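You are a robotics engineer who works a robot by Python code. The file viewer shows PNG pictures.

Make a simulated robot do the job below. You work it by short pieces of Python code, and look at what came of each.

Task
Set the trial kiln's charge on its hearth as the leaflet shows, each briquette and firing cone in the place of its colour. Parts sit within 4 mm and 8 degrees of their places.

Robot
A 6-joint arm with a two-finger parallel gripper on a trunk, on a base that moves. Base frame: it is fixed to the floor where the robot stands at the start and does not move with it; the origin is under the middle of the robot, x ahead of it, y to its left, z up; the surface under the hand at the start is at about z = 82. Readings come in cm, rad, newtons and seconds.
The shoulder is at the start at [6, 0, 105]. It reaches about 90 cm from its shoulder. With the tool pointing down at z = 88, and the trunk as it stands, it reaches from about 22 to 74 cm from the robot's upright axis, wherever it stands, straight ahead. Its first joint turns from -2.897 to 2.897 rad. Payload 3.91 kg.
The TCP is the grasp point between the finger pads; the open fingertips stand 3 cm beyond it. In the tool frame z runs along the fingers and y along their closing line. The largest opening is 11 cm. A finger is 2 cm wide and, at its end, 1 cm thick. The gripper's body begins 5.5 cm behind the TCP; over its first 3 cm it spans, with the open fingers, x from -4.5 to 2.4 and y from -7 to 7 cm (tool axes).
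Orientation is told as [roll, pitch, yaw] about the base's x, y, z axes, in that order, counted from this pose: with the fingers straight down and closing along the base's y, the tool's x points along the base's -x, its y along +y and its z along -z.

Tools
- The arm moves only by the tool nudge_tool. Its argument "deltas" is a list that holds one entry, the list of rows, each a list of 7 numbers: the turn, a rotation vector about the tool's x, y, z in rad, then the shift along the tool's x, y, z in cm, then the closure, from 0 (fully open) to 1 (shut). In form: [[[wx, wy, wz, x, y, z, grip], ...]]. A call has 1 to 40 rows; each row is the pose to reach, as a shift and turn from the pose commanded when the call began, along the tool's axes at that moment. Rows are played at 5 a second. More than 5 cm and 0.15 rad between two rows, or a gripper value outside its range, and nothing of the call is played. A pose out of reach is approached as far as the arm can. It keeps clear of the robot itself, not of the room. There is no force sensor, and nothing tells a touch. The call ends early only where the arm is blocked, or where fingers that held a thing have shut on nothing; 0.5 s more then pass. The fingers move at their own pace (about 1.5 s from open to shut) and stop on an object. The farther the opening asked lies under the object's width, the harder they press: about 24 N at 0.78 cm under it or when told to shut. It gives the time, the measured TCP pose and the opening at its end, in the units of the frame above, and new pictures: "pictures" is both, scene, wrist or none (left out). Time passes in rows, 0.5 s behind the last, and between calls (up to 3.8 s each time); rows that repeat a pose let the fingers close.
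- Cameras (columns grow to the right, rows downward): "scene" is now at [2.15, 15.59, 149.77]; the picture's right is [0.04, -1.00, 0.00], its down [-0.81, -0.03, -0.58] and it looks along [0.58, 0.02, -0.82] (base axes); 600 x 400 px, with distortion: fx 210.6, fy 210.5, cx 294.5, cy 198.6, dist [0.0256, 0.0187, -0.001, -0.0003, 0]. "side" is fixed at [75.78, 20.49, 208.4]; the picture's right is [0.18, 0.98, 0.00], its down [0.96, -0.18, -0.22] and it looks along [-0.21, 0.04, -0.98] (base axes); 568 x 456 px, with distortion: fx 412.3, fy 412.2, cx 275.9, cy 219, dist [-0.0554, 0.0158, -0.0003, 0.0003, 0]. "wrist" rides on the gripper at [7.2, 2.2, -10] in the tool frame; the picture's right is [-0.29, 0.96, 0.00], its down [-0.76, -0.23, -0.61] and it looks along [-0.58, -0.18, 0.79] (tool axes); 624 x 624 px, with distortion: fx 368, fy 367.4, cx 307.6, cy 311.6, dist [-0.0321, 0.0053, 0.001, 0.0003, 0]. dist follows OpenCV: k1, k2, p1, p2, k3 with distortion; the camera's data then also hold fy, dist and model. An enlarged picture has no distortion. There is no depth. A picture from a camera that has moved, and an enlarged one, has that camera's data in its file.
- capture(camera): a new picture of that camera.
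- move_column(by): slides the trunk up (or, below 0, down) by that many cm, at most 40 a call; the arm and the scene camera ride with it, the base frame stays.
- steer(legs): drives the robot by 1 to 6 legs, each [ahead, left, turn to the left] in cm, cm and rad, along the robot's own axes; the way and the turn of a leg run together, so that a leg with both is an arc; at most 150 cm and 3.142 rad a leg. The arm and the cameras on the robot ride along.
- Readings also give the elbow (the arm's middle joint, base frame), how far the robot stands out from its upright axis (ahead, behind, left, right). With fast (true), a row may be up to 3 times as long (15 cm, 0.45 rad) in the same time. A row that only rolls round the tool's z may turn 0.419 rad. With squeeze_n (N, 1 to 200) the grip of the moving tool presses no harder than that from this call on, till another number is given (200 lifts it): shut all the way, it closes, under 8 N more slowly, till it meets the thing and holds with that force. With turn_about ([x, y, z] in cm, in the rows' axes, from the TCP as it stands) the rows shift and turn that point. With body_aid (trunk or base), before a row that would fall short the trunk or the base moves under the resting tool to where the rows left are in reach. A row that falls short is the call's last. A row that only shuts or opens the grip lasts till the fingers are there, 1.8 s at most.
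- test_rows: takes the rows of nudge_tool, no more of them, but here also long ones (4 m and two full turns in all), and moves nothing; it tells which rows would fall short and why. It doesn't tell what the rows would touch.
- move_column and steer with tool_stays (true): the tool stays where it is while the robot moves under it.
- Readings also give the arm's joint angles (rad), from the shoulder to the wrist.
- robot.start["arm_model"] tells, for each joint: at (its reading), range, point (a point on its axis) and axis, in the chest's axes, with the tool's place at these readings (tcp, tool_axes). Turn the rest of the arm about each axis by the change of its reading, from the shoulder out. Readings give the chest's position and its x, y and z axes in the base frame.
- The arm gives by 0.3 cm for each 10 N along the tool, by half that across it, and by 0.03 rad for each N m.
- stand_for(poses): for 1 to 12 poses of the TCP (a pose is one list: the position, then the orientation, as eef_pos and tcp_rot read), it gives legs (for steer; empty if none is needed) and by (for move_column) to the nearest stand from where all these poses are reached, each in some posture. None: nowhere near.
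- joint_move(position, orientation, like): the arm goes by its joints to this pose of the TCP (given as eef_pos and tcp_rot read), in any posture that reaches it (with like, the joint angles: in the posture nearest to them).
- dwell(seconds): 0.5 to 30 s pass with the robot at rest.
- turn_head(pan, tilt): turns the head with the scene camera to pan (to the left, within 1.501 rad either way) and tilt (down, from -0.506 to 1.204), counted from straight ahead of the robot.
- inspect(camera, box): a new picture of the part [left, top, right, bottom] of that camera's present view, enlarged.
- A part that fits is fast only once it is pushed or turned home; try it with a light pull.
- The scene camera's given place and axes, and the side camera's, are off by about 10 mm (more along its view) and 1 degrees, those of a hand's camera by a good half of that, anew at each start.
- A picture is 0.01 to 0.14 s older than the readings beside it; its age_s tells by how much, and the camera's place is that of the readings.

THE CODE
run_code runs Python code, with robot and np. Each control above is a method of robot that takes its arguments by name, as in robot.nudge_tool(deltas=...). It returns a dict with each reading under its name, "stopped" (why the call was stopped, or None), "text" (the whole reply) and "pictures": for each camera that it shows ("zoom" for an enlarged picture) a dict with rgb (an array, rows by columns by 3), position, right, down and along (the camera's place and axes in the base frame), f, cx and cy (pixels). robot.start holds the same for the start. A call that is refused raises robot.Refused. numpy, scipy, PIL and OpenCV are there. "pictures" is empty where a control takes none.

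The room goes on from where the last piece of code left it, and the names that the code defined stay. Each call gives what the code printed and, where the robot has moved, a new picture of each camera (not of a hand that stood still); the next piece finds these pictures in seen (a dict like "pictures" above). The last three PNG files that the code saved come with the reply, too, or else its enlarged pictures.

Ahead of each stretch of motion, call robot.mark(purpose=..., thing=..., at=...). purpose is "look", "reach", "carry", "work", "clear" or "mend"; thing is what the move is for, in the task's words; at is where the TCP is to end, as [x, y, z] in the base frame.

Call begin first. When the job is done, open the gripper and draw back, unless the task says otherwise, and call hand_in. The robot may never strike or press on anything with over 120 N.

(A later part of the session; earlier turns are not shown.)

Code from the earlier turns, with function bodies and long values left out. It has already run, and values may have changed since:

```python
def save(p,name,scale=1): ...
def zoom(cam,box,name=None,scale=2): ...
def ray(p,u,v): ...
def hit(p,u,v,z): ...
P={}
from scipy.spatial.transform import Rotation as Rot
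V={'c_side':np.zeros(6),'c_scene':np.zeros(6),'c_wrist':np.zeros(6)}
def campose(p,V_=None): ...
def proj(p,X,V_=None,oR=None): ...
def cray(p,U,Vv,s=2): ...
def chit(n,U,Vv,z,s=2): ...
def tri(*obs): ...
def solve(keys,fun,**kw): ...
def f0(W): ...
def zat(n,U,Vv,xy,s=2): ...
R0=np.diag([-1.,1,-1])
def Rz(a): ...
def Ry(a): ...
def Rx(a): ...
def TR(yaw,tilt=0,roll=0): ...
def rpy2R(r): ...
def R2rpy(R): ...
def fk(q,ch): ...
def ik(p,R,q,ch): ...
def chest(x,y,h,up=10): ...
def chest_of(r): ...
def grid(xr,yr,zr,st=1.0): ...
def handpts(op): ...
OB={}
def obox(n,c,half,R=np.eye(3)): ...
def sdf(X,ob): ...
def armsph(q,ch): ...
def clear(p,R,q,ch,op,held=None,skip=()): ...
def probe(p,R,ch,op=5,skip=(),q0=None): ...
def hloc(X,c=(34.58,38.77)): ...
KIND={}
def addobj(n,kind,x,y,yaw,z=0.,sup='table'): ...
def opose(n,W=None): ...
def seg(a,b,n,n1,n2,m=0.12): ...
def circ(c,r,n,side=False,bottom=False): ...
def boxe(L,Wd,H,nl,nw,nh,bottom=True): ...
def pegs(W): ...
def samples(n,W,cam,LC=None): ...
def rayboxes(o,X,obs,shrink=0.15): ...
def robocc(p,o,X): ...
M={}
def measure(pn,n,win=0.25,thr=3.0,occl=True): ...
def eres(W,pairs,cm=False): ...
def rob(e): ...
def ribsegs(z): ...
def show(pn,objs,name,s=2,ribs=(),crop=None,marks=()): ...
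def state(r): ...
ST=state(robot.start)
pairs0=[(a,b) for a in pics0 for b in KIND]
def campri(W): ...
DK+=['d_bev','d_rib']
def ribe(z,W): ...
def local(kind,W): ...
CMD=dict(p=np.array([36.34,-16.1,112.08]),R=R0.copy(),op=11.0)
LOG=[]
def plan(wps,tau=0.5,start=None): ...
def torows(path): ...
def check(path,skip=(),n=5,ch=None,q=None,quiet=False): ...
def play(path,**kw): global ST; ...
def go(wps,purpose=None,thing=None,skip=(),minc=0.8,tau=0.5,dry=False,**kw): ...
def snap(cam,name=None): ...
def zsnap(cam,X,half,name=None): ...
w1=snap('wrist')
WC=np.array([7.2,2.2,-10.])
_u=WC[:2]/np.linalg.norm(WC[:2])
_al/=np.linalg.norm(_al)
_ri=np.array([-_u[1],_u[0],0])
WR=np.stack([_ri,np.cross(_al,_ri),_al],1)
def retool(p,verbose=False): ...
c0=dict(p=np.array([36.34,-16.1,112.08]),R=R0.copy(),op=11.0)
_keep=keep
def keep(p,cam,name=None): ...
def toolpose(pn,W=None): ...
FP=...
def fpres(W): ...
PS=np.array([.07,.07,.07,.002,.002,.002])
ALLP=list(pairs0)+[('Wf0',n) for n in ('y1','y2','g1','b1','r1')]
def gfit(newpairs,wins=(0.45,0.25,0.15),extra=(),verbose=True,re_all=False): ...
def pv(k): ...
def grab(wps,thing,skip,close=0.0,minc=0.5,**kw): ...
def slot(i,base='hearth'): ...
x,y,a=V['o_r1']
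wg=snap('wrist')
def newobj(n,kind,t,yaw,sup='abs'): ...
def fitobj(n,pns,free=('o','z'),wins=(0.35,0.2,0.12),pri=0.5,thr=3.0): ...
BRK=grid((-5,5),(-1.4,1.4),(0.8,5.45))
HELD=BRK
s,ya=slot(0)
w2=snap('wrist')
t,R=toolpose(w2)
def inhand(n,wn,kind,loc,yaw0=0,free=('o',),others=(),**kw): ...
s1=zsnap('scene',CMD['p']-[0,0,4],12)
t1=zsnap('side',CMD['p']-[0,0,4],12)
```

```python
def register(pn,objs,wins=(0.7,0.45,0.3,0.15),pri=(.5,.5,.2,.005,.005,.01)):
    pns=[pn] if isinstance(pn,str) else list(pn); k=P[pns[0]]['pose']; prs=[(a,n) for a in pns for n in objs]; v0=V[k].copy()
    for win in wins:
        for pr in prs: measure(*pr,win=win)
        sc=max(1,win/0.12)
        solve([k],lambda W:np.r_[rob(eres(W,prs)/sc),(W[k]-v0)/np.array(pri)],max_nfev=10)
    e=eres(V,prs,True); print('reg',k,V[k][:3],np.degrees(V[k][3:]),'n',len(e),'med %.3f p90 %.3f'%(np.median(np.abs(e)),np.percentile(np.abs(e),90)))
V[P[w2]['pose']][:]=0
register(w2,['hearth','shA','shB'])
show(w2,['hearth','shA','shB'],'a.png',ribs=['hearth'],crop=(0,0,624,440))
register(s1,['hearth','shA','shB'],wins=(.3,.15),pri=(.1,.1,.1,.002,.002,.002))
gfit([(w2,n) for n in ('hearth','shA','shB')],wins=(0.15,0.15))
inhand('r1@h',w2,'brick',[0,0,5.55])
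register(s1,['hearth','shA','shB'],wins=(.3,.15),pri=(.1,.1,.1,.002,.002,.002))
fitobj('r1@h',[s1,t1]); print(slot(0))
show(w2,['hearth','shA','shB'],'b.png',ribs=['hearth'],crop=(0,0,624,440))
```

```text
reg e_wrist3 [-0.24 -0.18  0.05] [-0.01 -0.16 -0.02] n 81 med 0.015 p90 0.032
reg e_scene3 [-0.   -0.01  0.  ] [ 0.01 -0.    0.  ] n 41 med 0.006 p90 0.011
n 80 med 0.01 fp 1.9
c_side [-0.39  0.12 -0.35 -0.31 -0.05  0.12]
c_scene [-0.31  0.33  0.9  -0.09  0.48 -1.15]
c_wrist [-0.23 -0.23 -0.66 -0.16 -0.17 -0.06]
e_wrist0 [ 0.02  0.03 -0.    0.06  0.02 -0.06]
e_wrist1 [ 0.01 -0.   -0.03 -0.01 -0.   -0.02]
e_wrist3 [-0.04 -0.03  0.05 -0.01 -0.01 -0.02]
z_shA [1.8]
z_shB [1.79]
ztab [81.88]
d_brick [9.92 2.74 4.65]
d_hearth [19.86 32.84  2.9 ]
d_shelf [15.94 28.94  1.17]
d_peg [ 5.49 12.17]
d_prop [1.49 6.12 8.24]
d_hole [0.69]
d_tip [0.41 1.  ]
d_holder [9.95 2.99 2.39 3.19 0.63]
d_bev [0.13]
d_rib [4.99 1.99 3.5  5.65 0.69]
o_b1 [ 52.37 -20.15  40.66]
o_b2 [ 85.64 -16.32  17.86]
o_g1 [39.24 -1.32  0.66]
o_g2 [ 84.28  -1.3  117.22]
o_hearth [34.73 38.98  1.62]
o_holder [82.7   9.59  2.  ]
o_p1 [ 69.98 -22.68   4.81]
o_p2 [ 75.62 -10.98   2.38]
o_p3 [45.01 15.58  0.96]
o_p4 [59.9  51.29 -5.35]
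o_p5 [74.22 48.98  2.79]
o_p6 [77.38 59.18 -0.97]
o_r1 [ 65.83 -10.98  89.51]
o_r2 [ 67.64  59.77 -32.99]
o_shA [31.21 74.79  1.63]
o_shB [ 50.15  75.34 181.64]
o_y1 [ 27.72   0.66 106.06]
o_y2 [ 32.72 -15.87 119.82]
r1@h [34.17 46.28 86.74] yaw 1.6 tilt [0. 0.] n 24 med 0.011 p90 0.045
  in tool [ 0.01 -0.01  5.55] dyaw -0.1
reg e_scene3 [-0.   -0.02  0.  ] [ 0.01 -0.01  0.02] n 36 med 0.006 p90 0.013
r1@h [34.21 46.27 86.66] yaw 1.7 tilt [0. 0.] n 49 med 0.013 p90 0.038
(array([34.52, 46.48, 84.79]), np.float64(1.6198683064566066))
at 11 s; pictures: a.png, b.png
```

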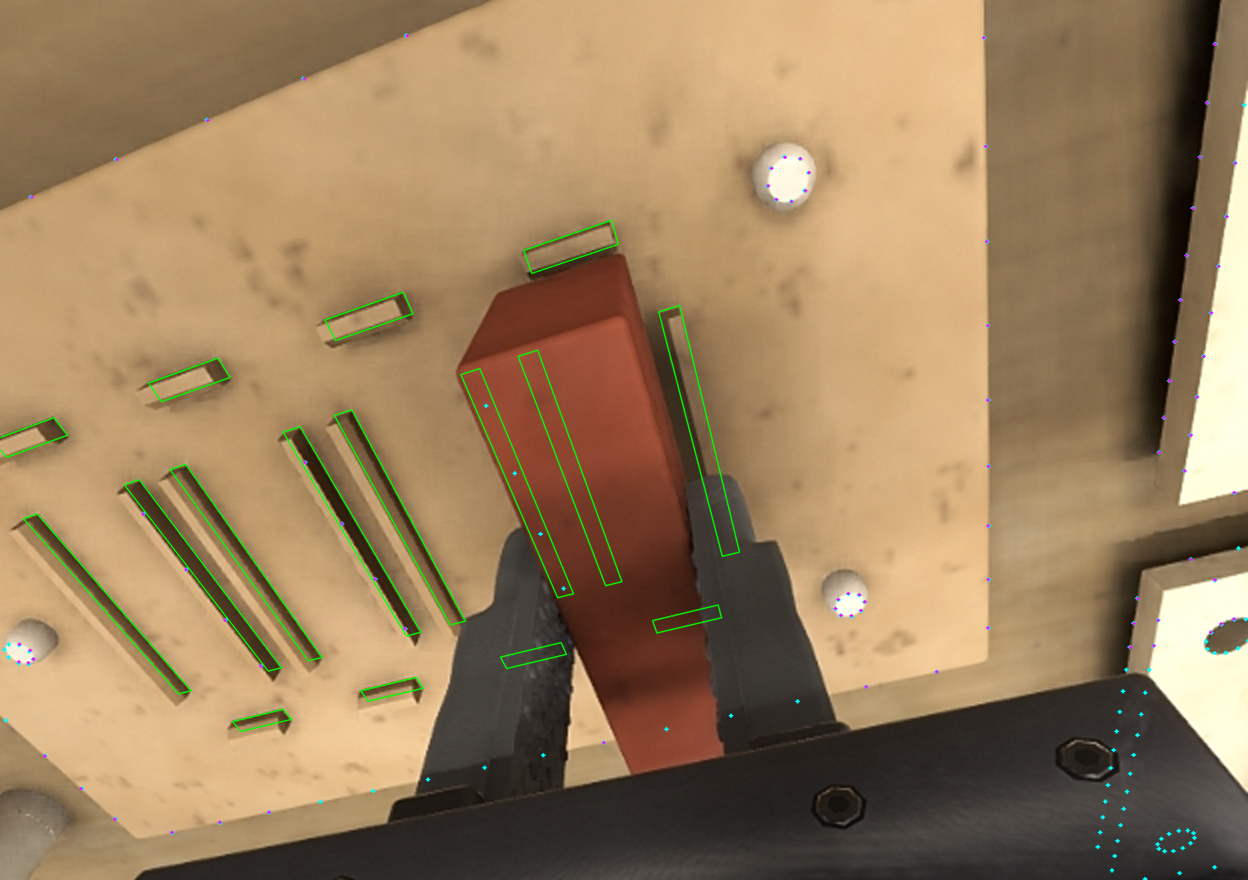

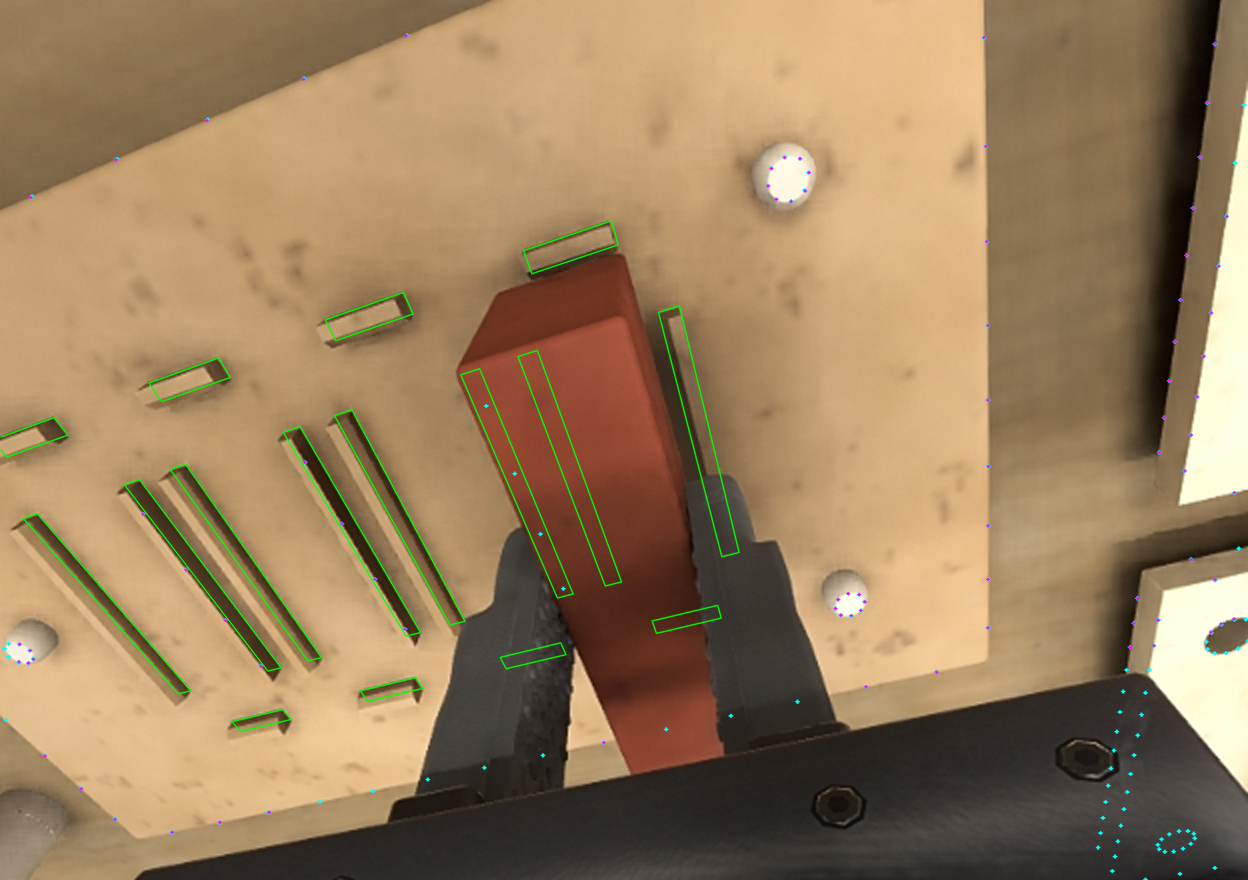

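```python
HALF={'brick':[5,1.4,2.35],'prop':[1.4,1.4,4.1],'shelf':[8,14.5,.6],'holder':[5,1.4,1.2],'hearth':[10,16.5,1.45]}
def syncob(n,key=None):
    t,R=opose(n); h=HALF[KIND[n]]; obox(key or n.split('@')[0],t+R@[0,0,h[2]],h,R)
for n in list(OB):
    if n in KIND: syncob(n)
def setdown(d,dyaw,thing,v=3.0,**kw):
    p0=CMD['p']; R=Rz(np.radians(dyaw))@CMD['R']; d=np.array(d,float)
    path=plan([(p0+[d[0],d[1],d[2]*0.3],R,None,v),(p0+d,R,None,v)],0.3)
    robot.mark(purpose='carry',thing=thing,at=[round(float(x),1) for x in path[-1][0]]); return play(path,**kw)
def release(op,thing,up):
    global HELD
    robot.mark(purpose='clear',thing=thing,at=[round(float(x),1) for x in CMD['p']+[0,0,up]]); HELD=None
    return play([(CMD['p'],CMD['R'],op)])
r=setdown([0.33,0.2,-1.92],0,'red briquette')
s2=zsnap('scene',CMD['p']-[0,0,4],12); t2=zsnap('side',CMD['p']-[0,0,4],12)
newobj('r1@1','brick',*slot(0)); fitobj('r1@1',[s2,t2]); err=opose('r1@1')[0]-slot(0)[0]; print(err)
assert np.abs(err).max()<0.2
release(4.0,'red briquette',4); syncob('r1@1')
x,y,a=V['o_y2']; a=np.degrees(a)-180; p0=CMD['p']
r=go([(p0+[0,0,3.5],None,None,12),(p0+[0,-5,7.5],None,5,22),([x,y+5,96.5],TR(a+5),5.5,23),([x,y,92],TR(a),5.5,14)],'reach','yellow briquette',minc=0.4)
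w=snap('wrist'); register(w,['y2','b1','g1','y1'],wins=(.4,.25,.15)); show(w,['y2','b1','g1','y1'],'a.png',crop=(0,0,624,440))
```

```text
t 12.8 at [34.65 46.63 90.57] off [-0.03  0.1   0.29] fk off [-0.02 -0.21  0.32] rot [ 0.05  0.12 -0.07] op 2.75 chest [  0.02  -0.01 104.96]
r1@1 [34.7  46.48 84.83] yaw 1.9 tilt [0. 0.] n 47 med 0.024 p90 0.045
[ 0.18 -0.    0.04]
t 13.4 at [34.8 46.5 90.4] off [ 0.12 -0.03  0.12] fk off [-0.06 -0.18  0.03] rot [-0.    0.11 -0.07] op 3.96 chest [  0.05  -0.01 104.95]
rows 19 ikerr 0.01 reach 55.0 jointmargin 0.56 [('r1:hand', (0.3, 1)), ('y2:hand', (2.8, 18)), ('hearth:hand', (3.3, 0)), ('cB:hand', (5.6, 15)), ('table:hand', (6.1, 0))]
Traceback (most recent call last):
  File "code20", line 21, in <module>
    r=go([(p0+[0,0,3.5],None,None,12),(p0+[0,-5,7.5],None,5,22),([x,y+5,96.5],TR(a+5),5.5,23),([x,y,92],TR(a),5.5,14)],'reach','yellow briquette',minc=0.4)
  File "code15", line 53, in go
    assert c['e']<0.1 and c['jm']>0.02 and c['min']>=minc, 'path check failed'
           ^^^^^^^^^^^^^^^^^^^^^^^^^^^^^^^^^^^^^^^^^^^^^^
AssertionError: path check failed
at 13 s; pictures: scene, wrist, side, 059_zoom.png, 061_zoom.png
```

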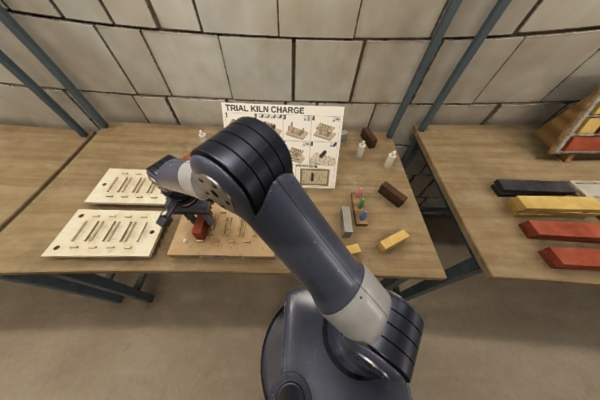

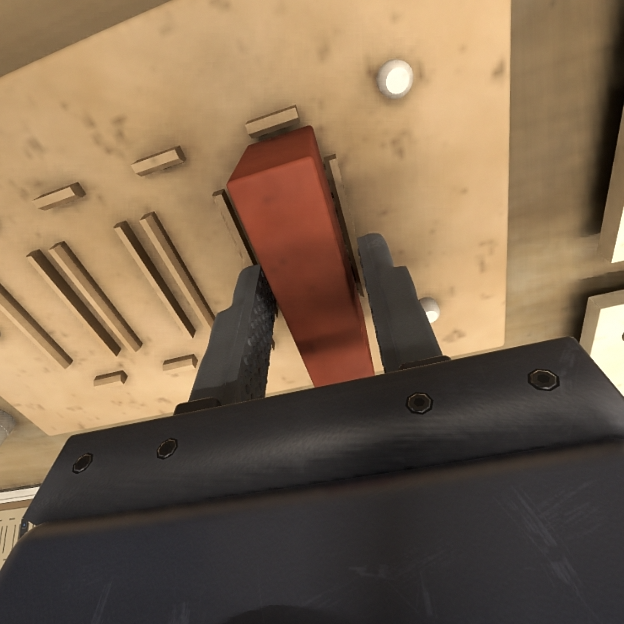

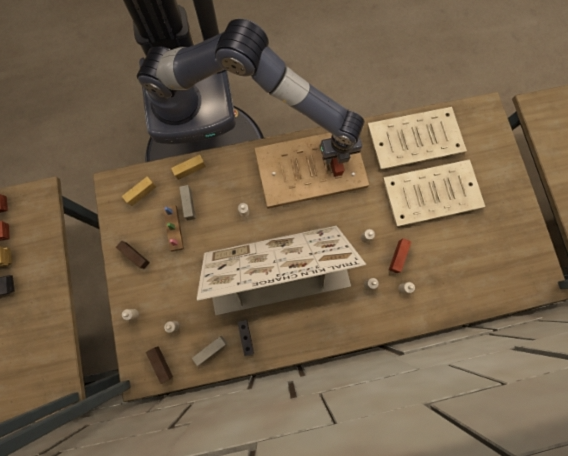

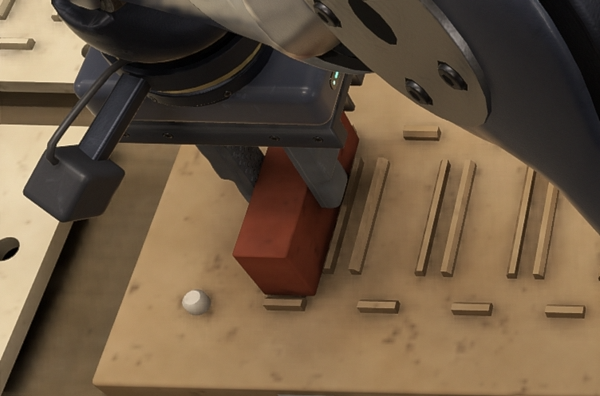

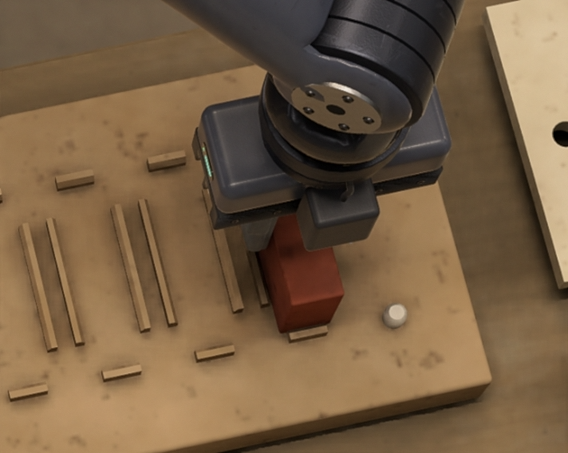

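```python
r=go([(p0+[0,0,5.5],None,None,14),(p0+[0,-5,8],None,5,22),([x,y+5,96.5],TR(a+5),5.5,23),([x,y,92],TR(a),5.5,14)],'reach','yellow briquette',minc=0.4,tau=0.4)
w=snap('wrist'); register(w,['y2','b1','g1','y1'],wins=(.4,.25,.15)); show(w,['y2','b1','g1','y1'],'a.png',crop=(0,0,624,440),s=1.5)
gfit([(w,n) for n in ('y2','b1','g1','y1')],wins=(.15,),verbose=False)
for k in ('c_wrist','ztab','o_hearth','o_y2',P[w]['pose']): pv(k)
def verify(n,base,i,cams=('scene','side'),free=('o','z','t')):
    s,ya=slot(i,base); pns=[zsnap(c,s,14) for c in cams]
    for pn in pns:
        if P[pn]['cam']=='scene': register(pn,[base],wins=(.4,.25,.15),pri=(.3,.3,.2,.003,.003,.005))
    fitobj(n,pns,free); print('  from its place',opose(n)[0]-s,'yaw %.1f'%((np.degrees(V['o_'+n][2])-ya+90)%180-90)); syncob(n); return pns
pns=verify('r1@1','hearth',0); show(pns[0],['r1@1'],'b.png',s=1.5)
```

```text
rows 19 ikerr 0.00 reach 55.3 jointmargin 0.56 [('r1:hand', (0.5, 0)), ('y2:hand', (2.8, 18)), ('hearth:hand', (3.5, 0)), ('cB:hand', (5.7, 15)), ('table:hand', (6.3, 0))]
t 18.3 at [ 32.71 -15.88  92.14] off [-0.01 -0.01  0.14] fk off [-0.1   0.01  0.05] rot [-0.01 -0.21  0.2 ] op 5.35 chest [ -0.04   0.01 104.89]
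reg e_wrist6 [-0.01  0.11  0.04] [ 0.04  0.06 -0.1 ] n 36 med 0.012 p90 0.030
n 36 med 0.009 fp 1.9
c_wrist [-0.23 -0.23 -0.66 -0.16 -0.17 -0.06]
ztab [81.88]
o_hearth [34.73 38.98  1.62]
o_y2 [ 32.72 -15.87 119.82]
e_wrist6 [-0.01  0.1   0.03  0.04  0.06 -0.07]
reg e_scene6 [ 0.01 -0.02 -0.11] [ 0.04 -0.02  0.01] n 77 med 0.005 p90 0.018
r1@1 [34.7  46.48 84.84] yaw 1.5 tilt [-0.22 -0.3 ] n 97 med 0.018 p90 0.037
  from its place [0.18 0.   0.05] yaw -0.1
at 18 s; pictures: scene, wrist, side, a.png, b.png
```

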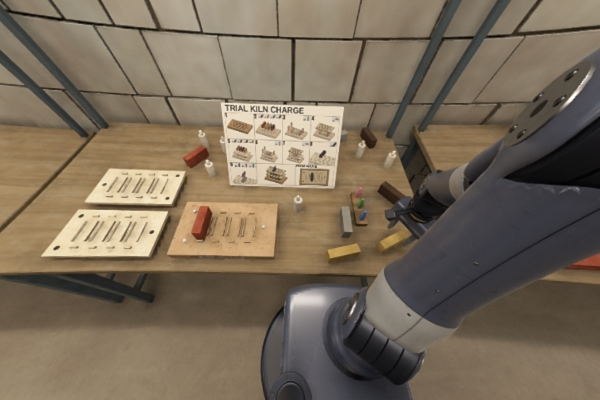

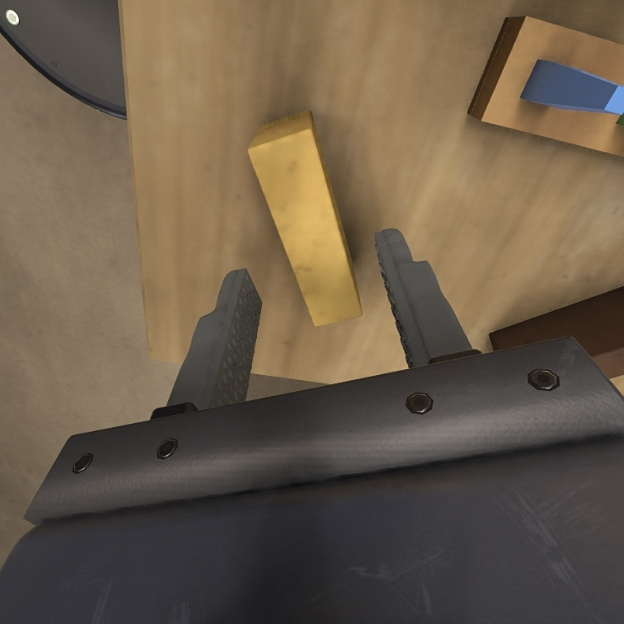

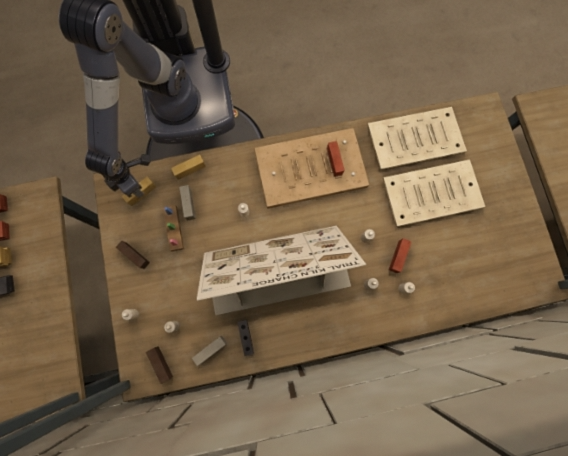

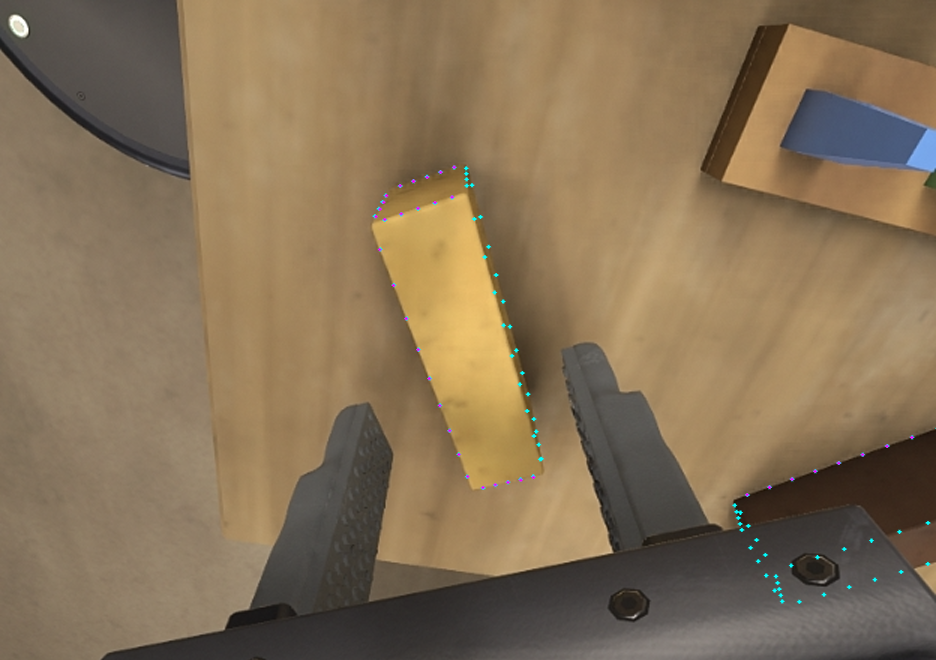

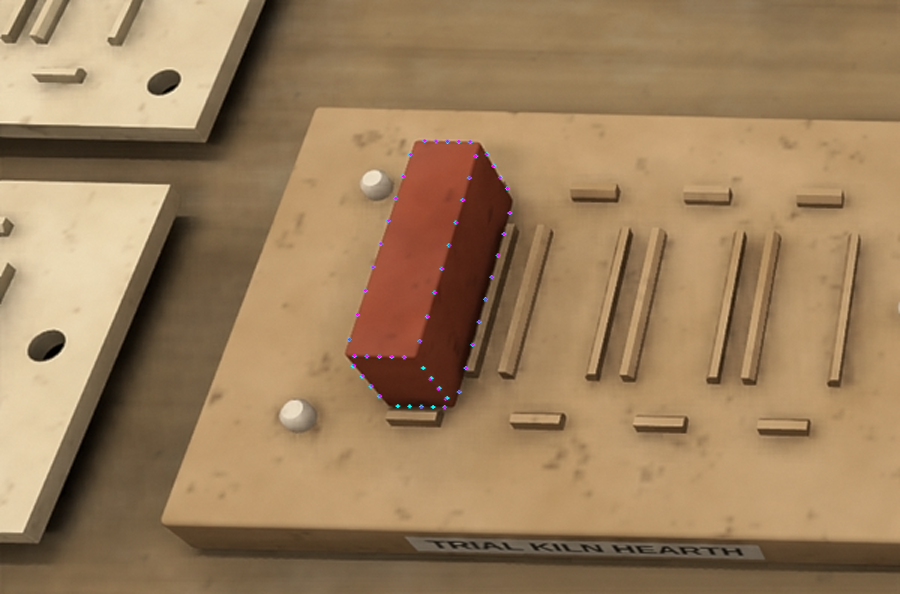

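```python
def align(n,kind,target,ya,loc,objs,half=None,k=0.4,yaw0=0,name='a.png',ribs=(),wins=(0.6,0.4,0.25,0.15)):
    "returns the shift and turn of the command that brings the held part onto its target"
    w=snap('wrist'); t,R=toolpose(w); h=np.array(half or HALF[kind],float); key=n.split('@')[0]
    P[w]['OB'][key]=(t+R@(np.array(loc)-[0,0,h[2]]),h+0.15,R)
    V[P[w]['pose']][:]=EOFF(t)
    register(w,objs,wins=wins); l=inhand(n,w,kind,loc,yaw0); t,R=toolpose(w)
    lag=1.5*(P[w]['tool'][0]-CMD['p']); d=target-opose(n)[0]; dy=0 if kind=='prop' else (ya-np.degrees(V['o_'+n][2])+90)%180-90
    print('  to go',d,'dyaw %.1f'%dy,'lag',lag); d[:2]+=(1-k)*lag[:2]
    if name: show(w,objs+[n],name,ribs=ribs,crop=(0,0,624,440),s=1.5)
    return d,dy,w
def EOFF(t): return np.zeros(6)
r=grab([([x,y-.05,87.4],TR(a),4.8,9)],'yellow briquette',['y2']); assert 2.5<ST['op']<3.0
HELD=BRK; OB.pop('y2'); s,ya=slot(1)
r=go([([x,y,91],None,None,12),([x,y+3,96],TR(a+8),None,20),([s[0],s[1]-5,97],TR(ya),None,23),([s[0],s[1],95],TR(ya),None,15),([s[0],s[1],92.0],TR(ya),None,10)],'carry','yellow briquette',skip=['table'],tau=0.4)
d,dy,w=align('y2@h','brick',s,ya,[0,0,5.58],['hearth','r1@1'])
assert np.abs(d[:2]).max()<0.4 and abs(dy)<2 and -2<d[2]<-1.3
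r=setdown(d,dy,'yellow briquette')
def seated(n,kind,s,ya,tol=0.22,cams=('scene','side')):
    pns=[zsnap(c,s+[0,0,2],12) for c in cams]
    for pn in pns:
        if P[pn]['cam']=='scene': V[P[pn]['pose']][:]=SOFF
    newobj(n,kind,s,ya); fitobj(n,pns); err=opose(n)[0]-s; print('  seat error',err); return np.abs(err).max()<tol,pns
SOFF=np.zeros(6)
ok,pns=seated('y2@1','brick',s,ya); show(pns[0],['y2@1'],'b.png',s=1.5)
```

```text
rows 5 ikerr 0.01 reach 31.9 jointmargin 0.60 [('table:hand', (2.4, 4)), ('cB:hand', (5.2, 4)), ('rack:hand', (5.6, 4)), ('pole:arm', (8.6, 4)), ('cG:hand', (8.7, 4))]
t 20.3 at [ 32.8  -15.93  87.46] off [ 0.08 -0.01  0.06] fk off [-0.11  0.03 -0.07] rot [-0.11  0.07  0.2 ] op 2.77 chest [ -0.05   0.01 104.89]
rows 19 ikerr 0.01 reach 51.1 jointmargin 0.56 [('r1:hand', (1.2, 17)), ('hearth:held', (1.8, 18)), ('r1:held', (2.2, 18)), ('cB:held', (3.3, 5)), ('y1:held', (4.1, 4))]
t 25.2 at [34.6  41.5  92.06] off [-0.06  0.02  0.06] fk off [-0.15 -0.06  0.07] rot [ 0.   -0.06 -0.07] op 2.77 chest [  0.01   0.11 104.96]
reg e_wrist8 [0.02 0.09 0.03] [-0.17  0.14 -0.12] n 80 med 0.015 p90 0.049
y2@h [34.64 41.51 86.44] yaw 1.1 tilt [0. 0.] n 26 med 0.009 p90 0.032
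  in tool [-0.03 -0.01  5.58] dyaw -0.4
  to go [ 0.02 -0.03 -1.65] dyaw 0.5 lag [-0.04  0.03  0.  ]
t 26.3 at [34.68 41.47 90.42] off [0.03 0.   0.07] fk off [-0.09 -0.08  0.18] rot [-0.01  0.17 -0.16] op 2.77 chest [  0.02   0.12 104.96]
y2@1 [34.75 41.41 85.02] yaw 2.5 tilt [0. 0.] n 48 med 0.012 p90 0.053
  seat error [ 0.09 -0.08  0.23]
at 26 s; pictures: scene, wrist, side, a.png, b.png
```

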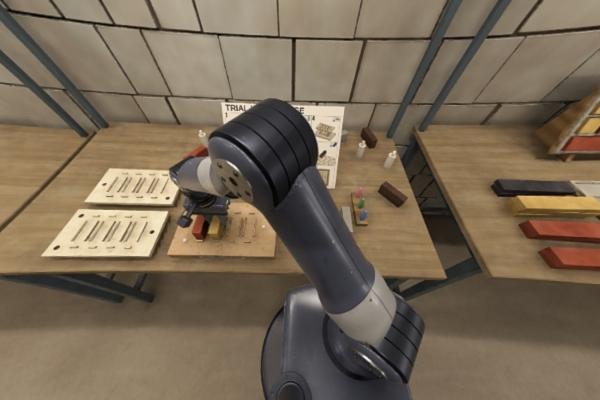

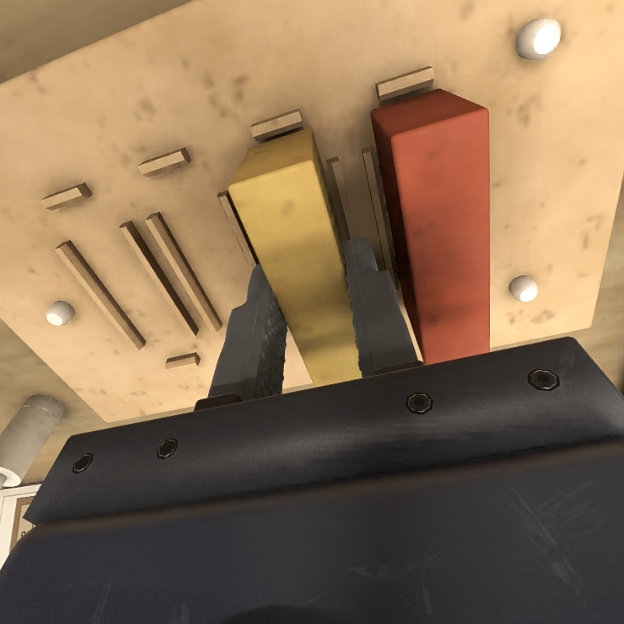

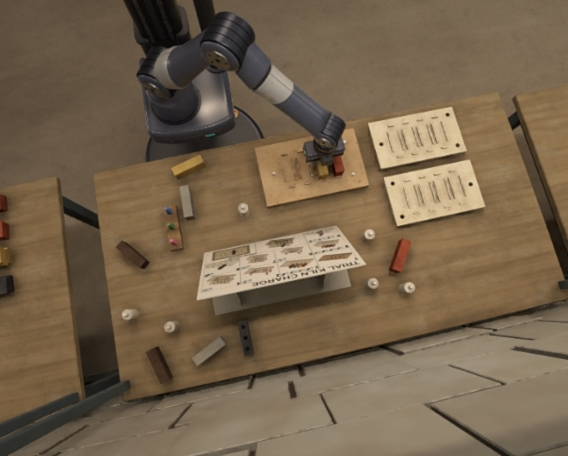

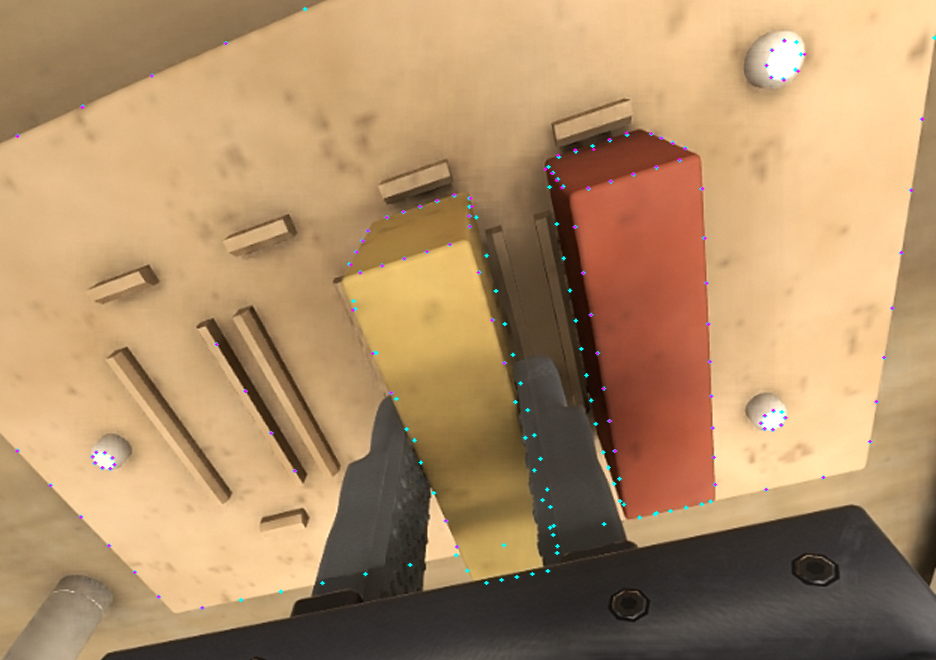

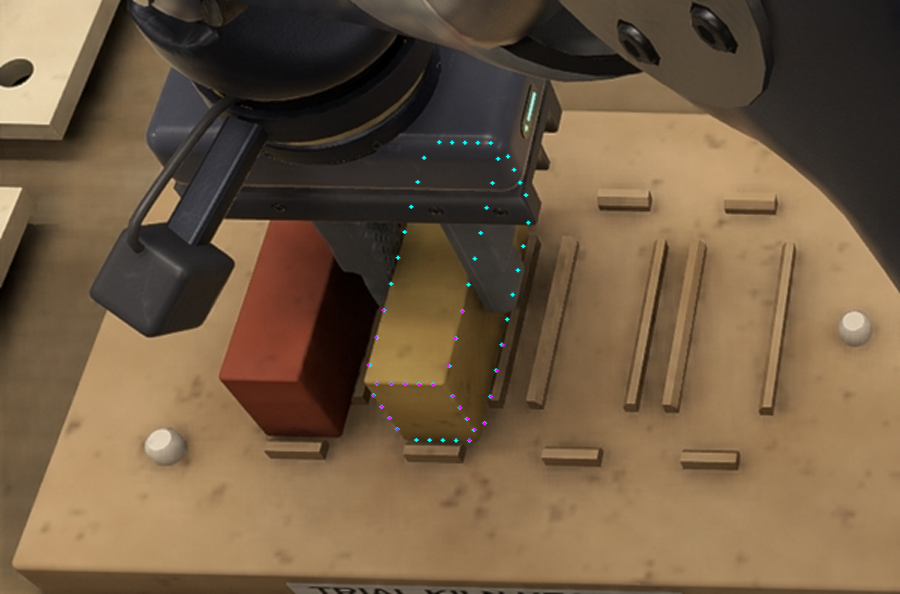

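```python
release(3.7,'yellow briquette',10)
r=robot.move_column(by=10); old=ST; ST=state(r); print(r['text']); CMD['p']=CMD['p']+[0,0,10]; LOG.append((dict(CMD),ST))
print(ST['p']-CMD['p'])
z=zoom('side',[130,60,280,180],'a.png',2)
```

```text
t 27.1 at [34.73 41.46 90.46] off [ 0.08 -0.01  0.11] fk off [-0.06 -0.04  0.26] rot [-0.12  0.17 -0.16] op 3.68 chest [  0.01   0.11 104.96]
time_s: 28.9
eef_pos: [34.7, 41.51, 100.41]
tcp_rot: [-0.002, 0.003, 0.035]
opening: 3.68
joint angles: [-0.965, 0.805, 0.0, 1.361, 0.0, 0.977, 0.929]
elbow: [19.8, 19.87, 142.61]
trunk travel left (down, up): [-59.0, 0.0]
robot x, y, heading: [0.24, -0.07, -0.0]
stands out: [40.3, 29.6, 47.3, 29.6]
chest position: [0.14, 0.1, 114.87]
chest axes: [[1.0, 0.0, -0.0004], [0.0, 1.0, -0.0015], [0.0004, 0.0015, 1.0]]
head pan, tilt: [0.035, 0.953]
[0.05 0.04 0.06]
at 29 s; pictures: scene, wrist, side, a.png
```

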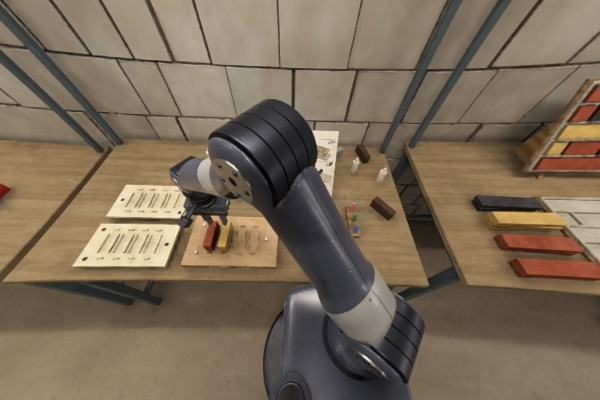

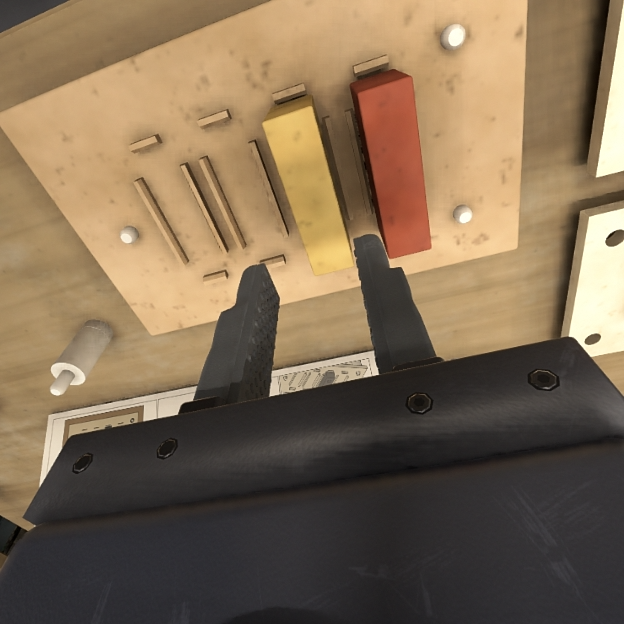

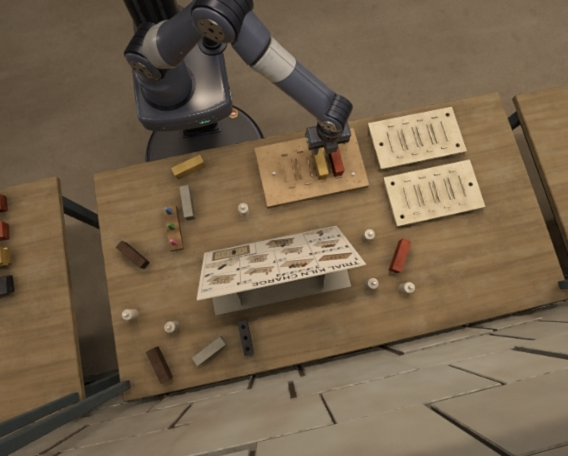

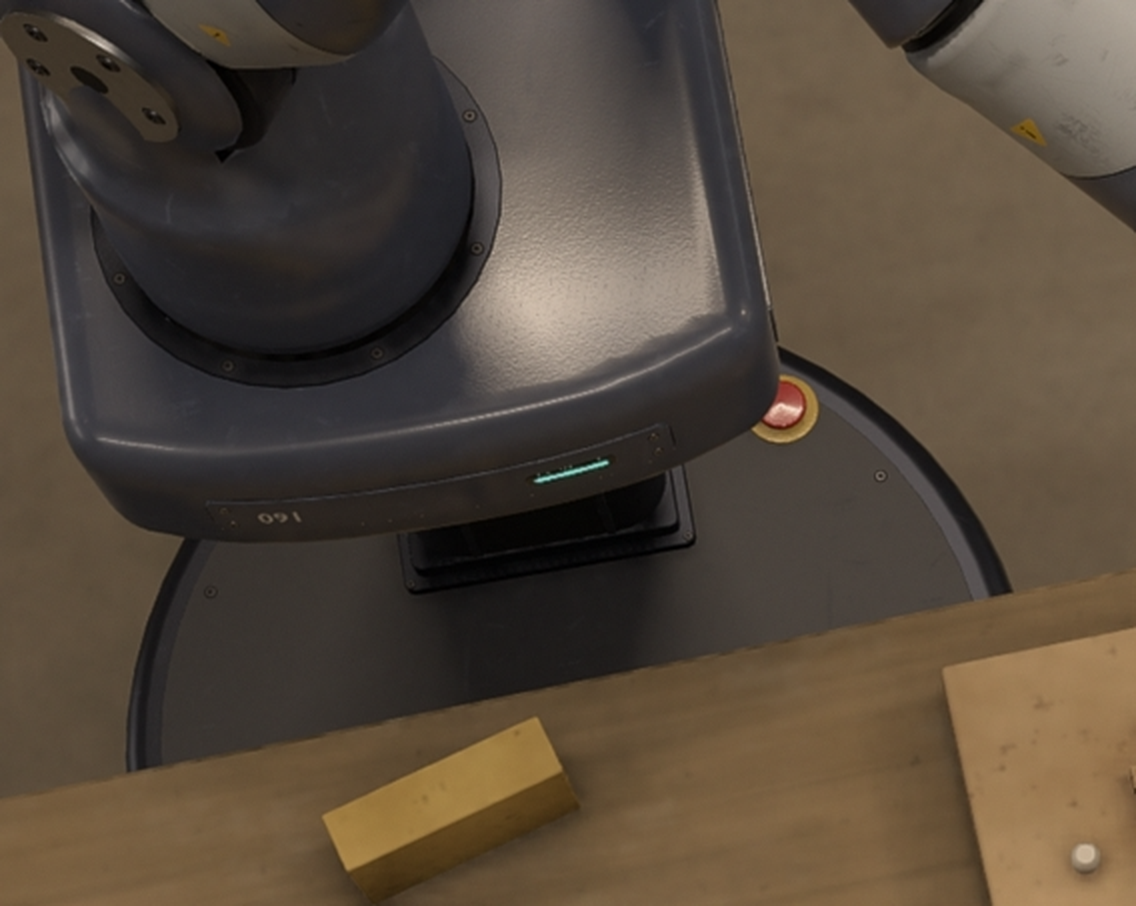

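```python
P['TP2']=dict(z,cam='side'); P['TP2s']=dict(z,cam='side',position=np.array(z['position'])-[0,0,10])
print('mast foot',[chit('TP2',550,567,h) for h in (20,25,30)])
print('plate screw',tri(('TP',688,552),('TP2s',657,452)),'led',tri(('TP',574,580),('TP2s',536,481)),'ring',tri(('TP',428,465),('TP2s',377,353)))
syncob('y2@1'); w=snap('wrist'); register(w,['hearth','shA','shB','p3','r1@1'],wins=(.4,.25,.15)); gfit([(w,n) for n in ('hearth','shA','shB','p3')],wins=(.15,),verbose=False)
t_=zsnap('side',slot(1)[0],12); fitobj('y2@1',[w,t_],free=('o','z','t')); print(opose('y2@1')[0]-slot(1)[0]); syncob('y2@1')
for k in ('c_wrist','ztab','o_hearth','d_hearth',P[w]['pose']): pv(k)
ch=chest(17.2,4.4,0)
c=check([(CMD['p']+[17,4.5,0],CMD['R'],3.7)],ch=ch)
x,y,a=V['o_g2']; a=np.degrees(a)-180
st=dict(p=CMD['p']+[17,4.5,0],R=CMD['R'],op=3.7)
for aa in (a,a+180):
  path=plan([([54,30,112],TR(aa*.2),5,23),([72,-2,115],TR(aa*.8),5.5,23),([x,y-1,108],TR(aa),5.5,20),([x,y,92],TR(aa),5.5,15),([x,y,87.4],TR(aa),5.5,15)],start=st); c=check(path,ch=ch,skip=['g2'])
  path=plan([([50,20,101],TR(aa*.2),5,23),([58,-11,101],TR(aa*.6),5.5,23),([x-3,y-9,99],TR(aa),5.5,20),([x,y,92],TR(aa),5.5,15),([x,y,87.4],TR(aa),5.5,15)],start=st); c=check(path,ch=ch,skip=['g2'])
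```

```text
mast foot [array([-12.79,  -0.67,  20.  ]), array([-10.44,  -0.12,  25.  ]), array([-8.09,  0.43, 30.  ])]
plate screw (array([16.  , 12.2 , 80.35]), np.float64(0.02)) led (array([16.49,  7.01, 80.59]), np.float64(0.06)) ring (array([12.5 ,  2.13, 85.89]), np.float64(0.06))
reg e_wrist11 [ 0.06  0.04 -0.04] [-0.13  0.1   0.02] n 188 med 0.014 p90 0.049
n 153 med 0.013 fp 1.9
y2@1 [34.71 41.32 84.83] yaw 2.3 tilt [-1.45 -0.12] n 58 med 0.015 p90 0.056
[ 0.05 -0.17  0.04]
c_wrist [-0.23 -0.23 -0.66 -0.16 -0.17 -0.06]
ztab [81.88]
o_hearth [34.73 38.98  1.62]
d_hearth [19.86 32.84  2.9 ]
e_wrist11 [ 0.06  0.04 -0.04 -0.13  0.1   0.01]
rows 1 ikerr 0.00 reach 50.7 jointmargin 1.03 [('pole:arm', (7.2, 0)), ('leaf:hand', (8.6, 0)), ('p4:hand', (9.4, 0)), ('leafback:hand', (9.8, 0)), ('r1:hand', (13.4, 0))]
rows 25 ikerr 0.01 reach 62.3 jointmargin 0.65 [('table:hand', (2.4, 24)), ('leaf:hand', (2.6, 10)), ('leaf:arm', (3.0, 24)), ('wall:hand', (3.2, 18)), ('p2:hand', (4.5, 24))]
rows 26 ikerr 0.01 reach 61.7 jointmargin 0.58 [('leaf:hand', (1.6, 16)), ('table:hand', (2.4, 25)), ('leaf:arm', (3.0, 25)), ('wall:hand', (3.2, 24)), ('leafback:hand', (3.8, 9))]
rows 26 ikerr 0.01 reach 62.3 jointmargin 0.65 [('table:hand', (2.4, 25)), ('leaf:hand', (2.6, 10)), ('leaf:arm', (3.0, 25)), ('wall:hand', (3.2, 19)), ('p2:hand', (4.5, 25))]
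rows 26 ikerr 0.01 reach 61.7 jointmargin 0.58 [('table:hand', (2.4, 25)), ('leaf:arm', (3.0, 25)), ('wall:hand', (3.2, 24)), ('p2:hand', (4.0, 20)), ('leafback:hand', (4.2, 8))]
at 29 s; pictures: 086_zoom.png
```

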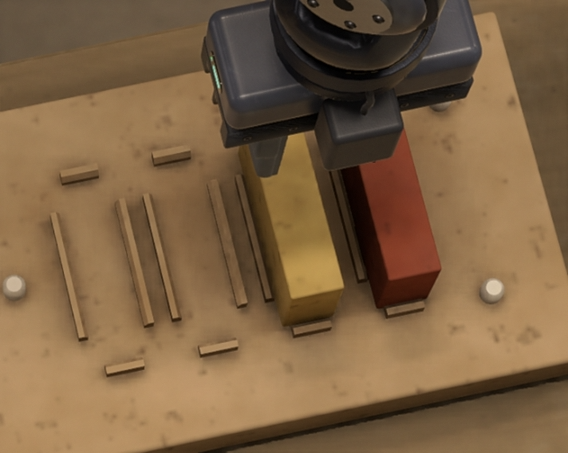

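```python
def drive(legs,purpose,thing,**kw):
    global ST
    old=ST; b0=old['base']; tot=np.sum(legs,0); Rb=Rz(b0[2])
    at=CMD['p'] if kw.get('tool_stays') else CMD['p']+Rb@[tot[0],tot[1],0]
    robot.mark(purpose=purpose,thing=thing,at=[round(float(x),1) for x in at])
    r=robot.steer(legs=[[float(v) for v in l] for l in legs],**kw); ST=state(r); print(r['text']); b1=ST['base']
    if not kw.get('tool_stays'):
        Rd=Rz(b1[2]-b0[2]); CMD['p']=Rd@(CMD['p']-[b0[0],b0[1],0])+[b1[0],b1[1],0]; CMD['R']=Rd@CMD['R']
    LOG.append((dict(CMD),ST)); print('off',ST['p']-CMD['p'],np.degrees(Rot.from_matrix(ST['R']@CMD['R'].T).as_rotvec()),'stopped',r['stopped']); return r
r=drive([[17,4.7,0]],'reach','grey briquette')
w=snap('wrist'); show(w,['hearth','shB','p4','r2','r1@1','y2@1'],'a.png',crop=(0,0,624,440),s=1.5)
```

```text
time_s: 30.4
eef_pos: [51.6, 46.26, 100.59]
tcp_rot: [-0.002, 0.003, 0.035]
opening: 3.68
joint angles: [-0.967, 0.801, 0.0, 1.361, 0.0, 0.979, 0.93]
elbow: [36.68, 24.52, 142.38]
trunk travel left (down, up): [-58.9, 0.1]
robot x, y, heading: [16.98, 5.15, -0.003]
stands out: [40.1, 29.6, 47.3, 29.6]
chest position: [17.02, 4.87, 114.85]
chest axes: [[1.0, -0.0016, 0.0001], [0.0016, 1.0, -0.0014], [-0.0001, 0.0014, 1.0]]
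head pan, tilt: [0.035, 0.953]
off [ 0.08 -0.33  0.24] [-0.12  0.17  0.02] stopped None
at 30 s; pictures: scene, wrist, side, a.png
```

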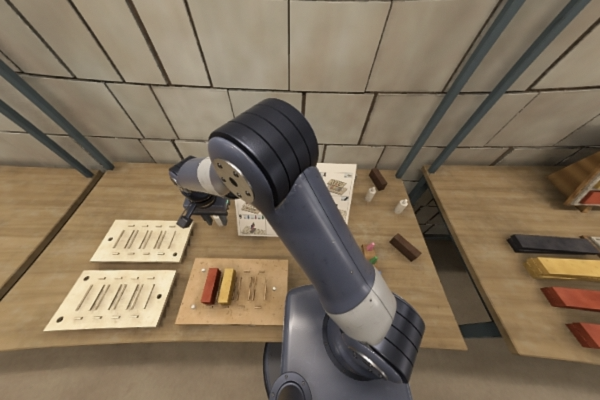

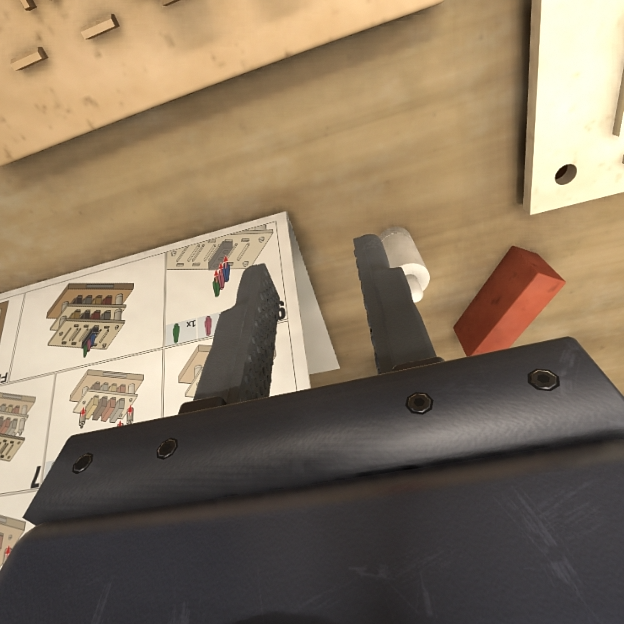

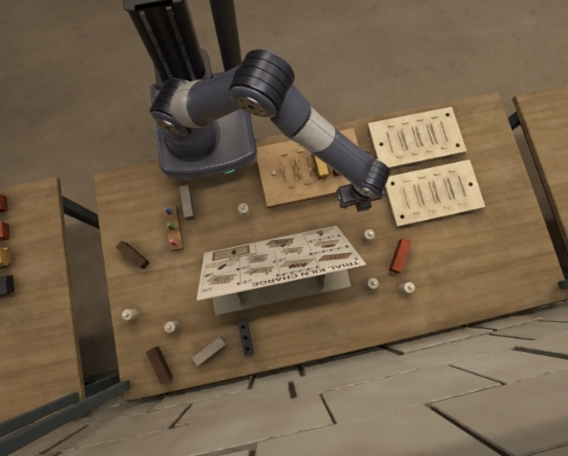

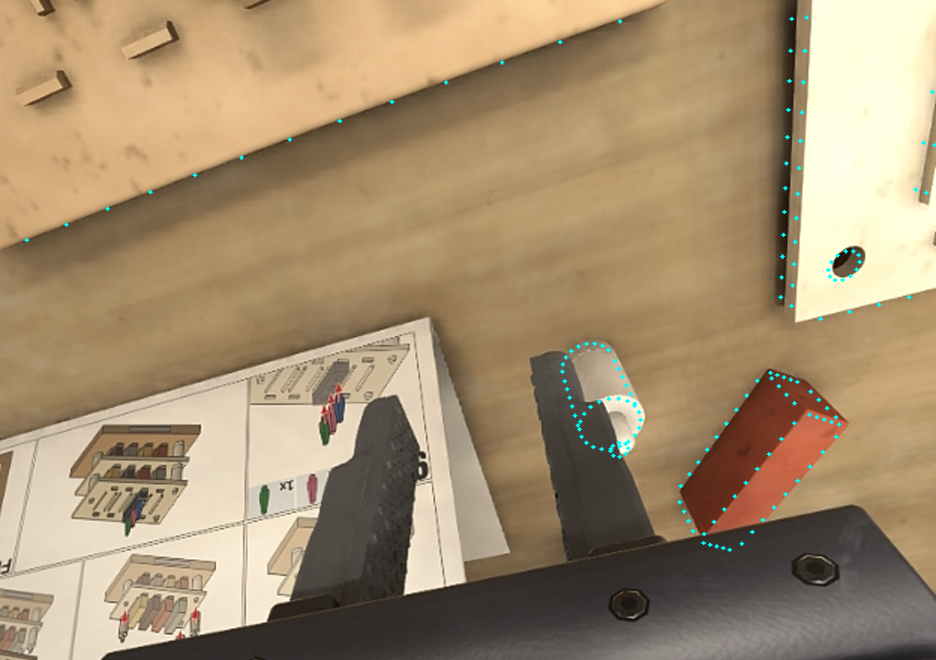

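```python
retool(P[w],True); register(w,['hearth','shB','p4','r2'],pri=(.5,.5,.15,.003,.003,.01)); t,R=toolpose(w); print('tool',t,t-CMD['p'],np.degrees(Rot.from_matrix(R@CMD['R'].T).as_rotvec()))
sa=zsnap('scene',[38,50,85],28); sb=zsnap('scene',[70,-15,85],20); register([sa,sb],['hearth','shA','shB','p1','p2','b1','b2'],pri=(.5,.5,.3,.005,.005,.01))
show(w,['hearth','shB','p4','r2'],'a.png',crop=(0,0,624,440),s=1.5); show(sb,['p1','p2','b1','b2'],'b.png',s=1.5)
```

```text
cam [ 0.13 -0.47  0.18] [-0.16  0.04  0.05] eef [ 0.08 -0.33  0.24] [-0.12  0.17  0.02] fk [ 0.1  -0.42  0.25] [-0.05 -0.04  0.05]
reg e_wrist12 [ 0.15 -0.15  0.02] [-0.06  0.05 -0.1 ] n 91 med 0.010 p90 0.025
tool [ 51.72  46.15 100.51] [ 0.2  -0.44  0.16] [-0.17  0.11 -0.06]
reg e_scene12 [ 0.16  0.04 -0.07] [-0.02  0.04  0.01] n 374 med 0.010 p90 0.028
at 30 s; pictures: a.png, b.png
```

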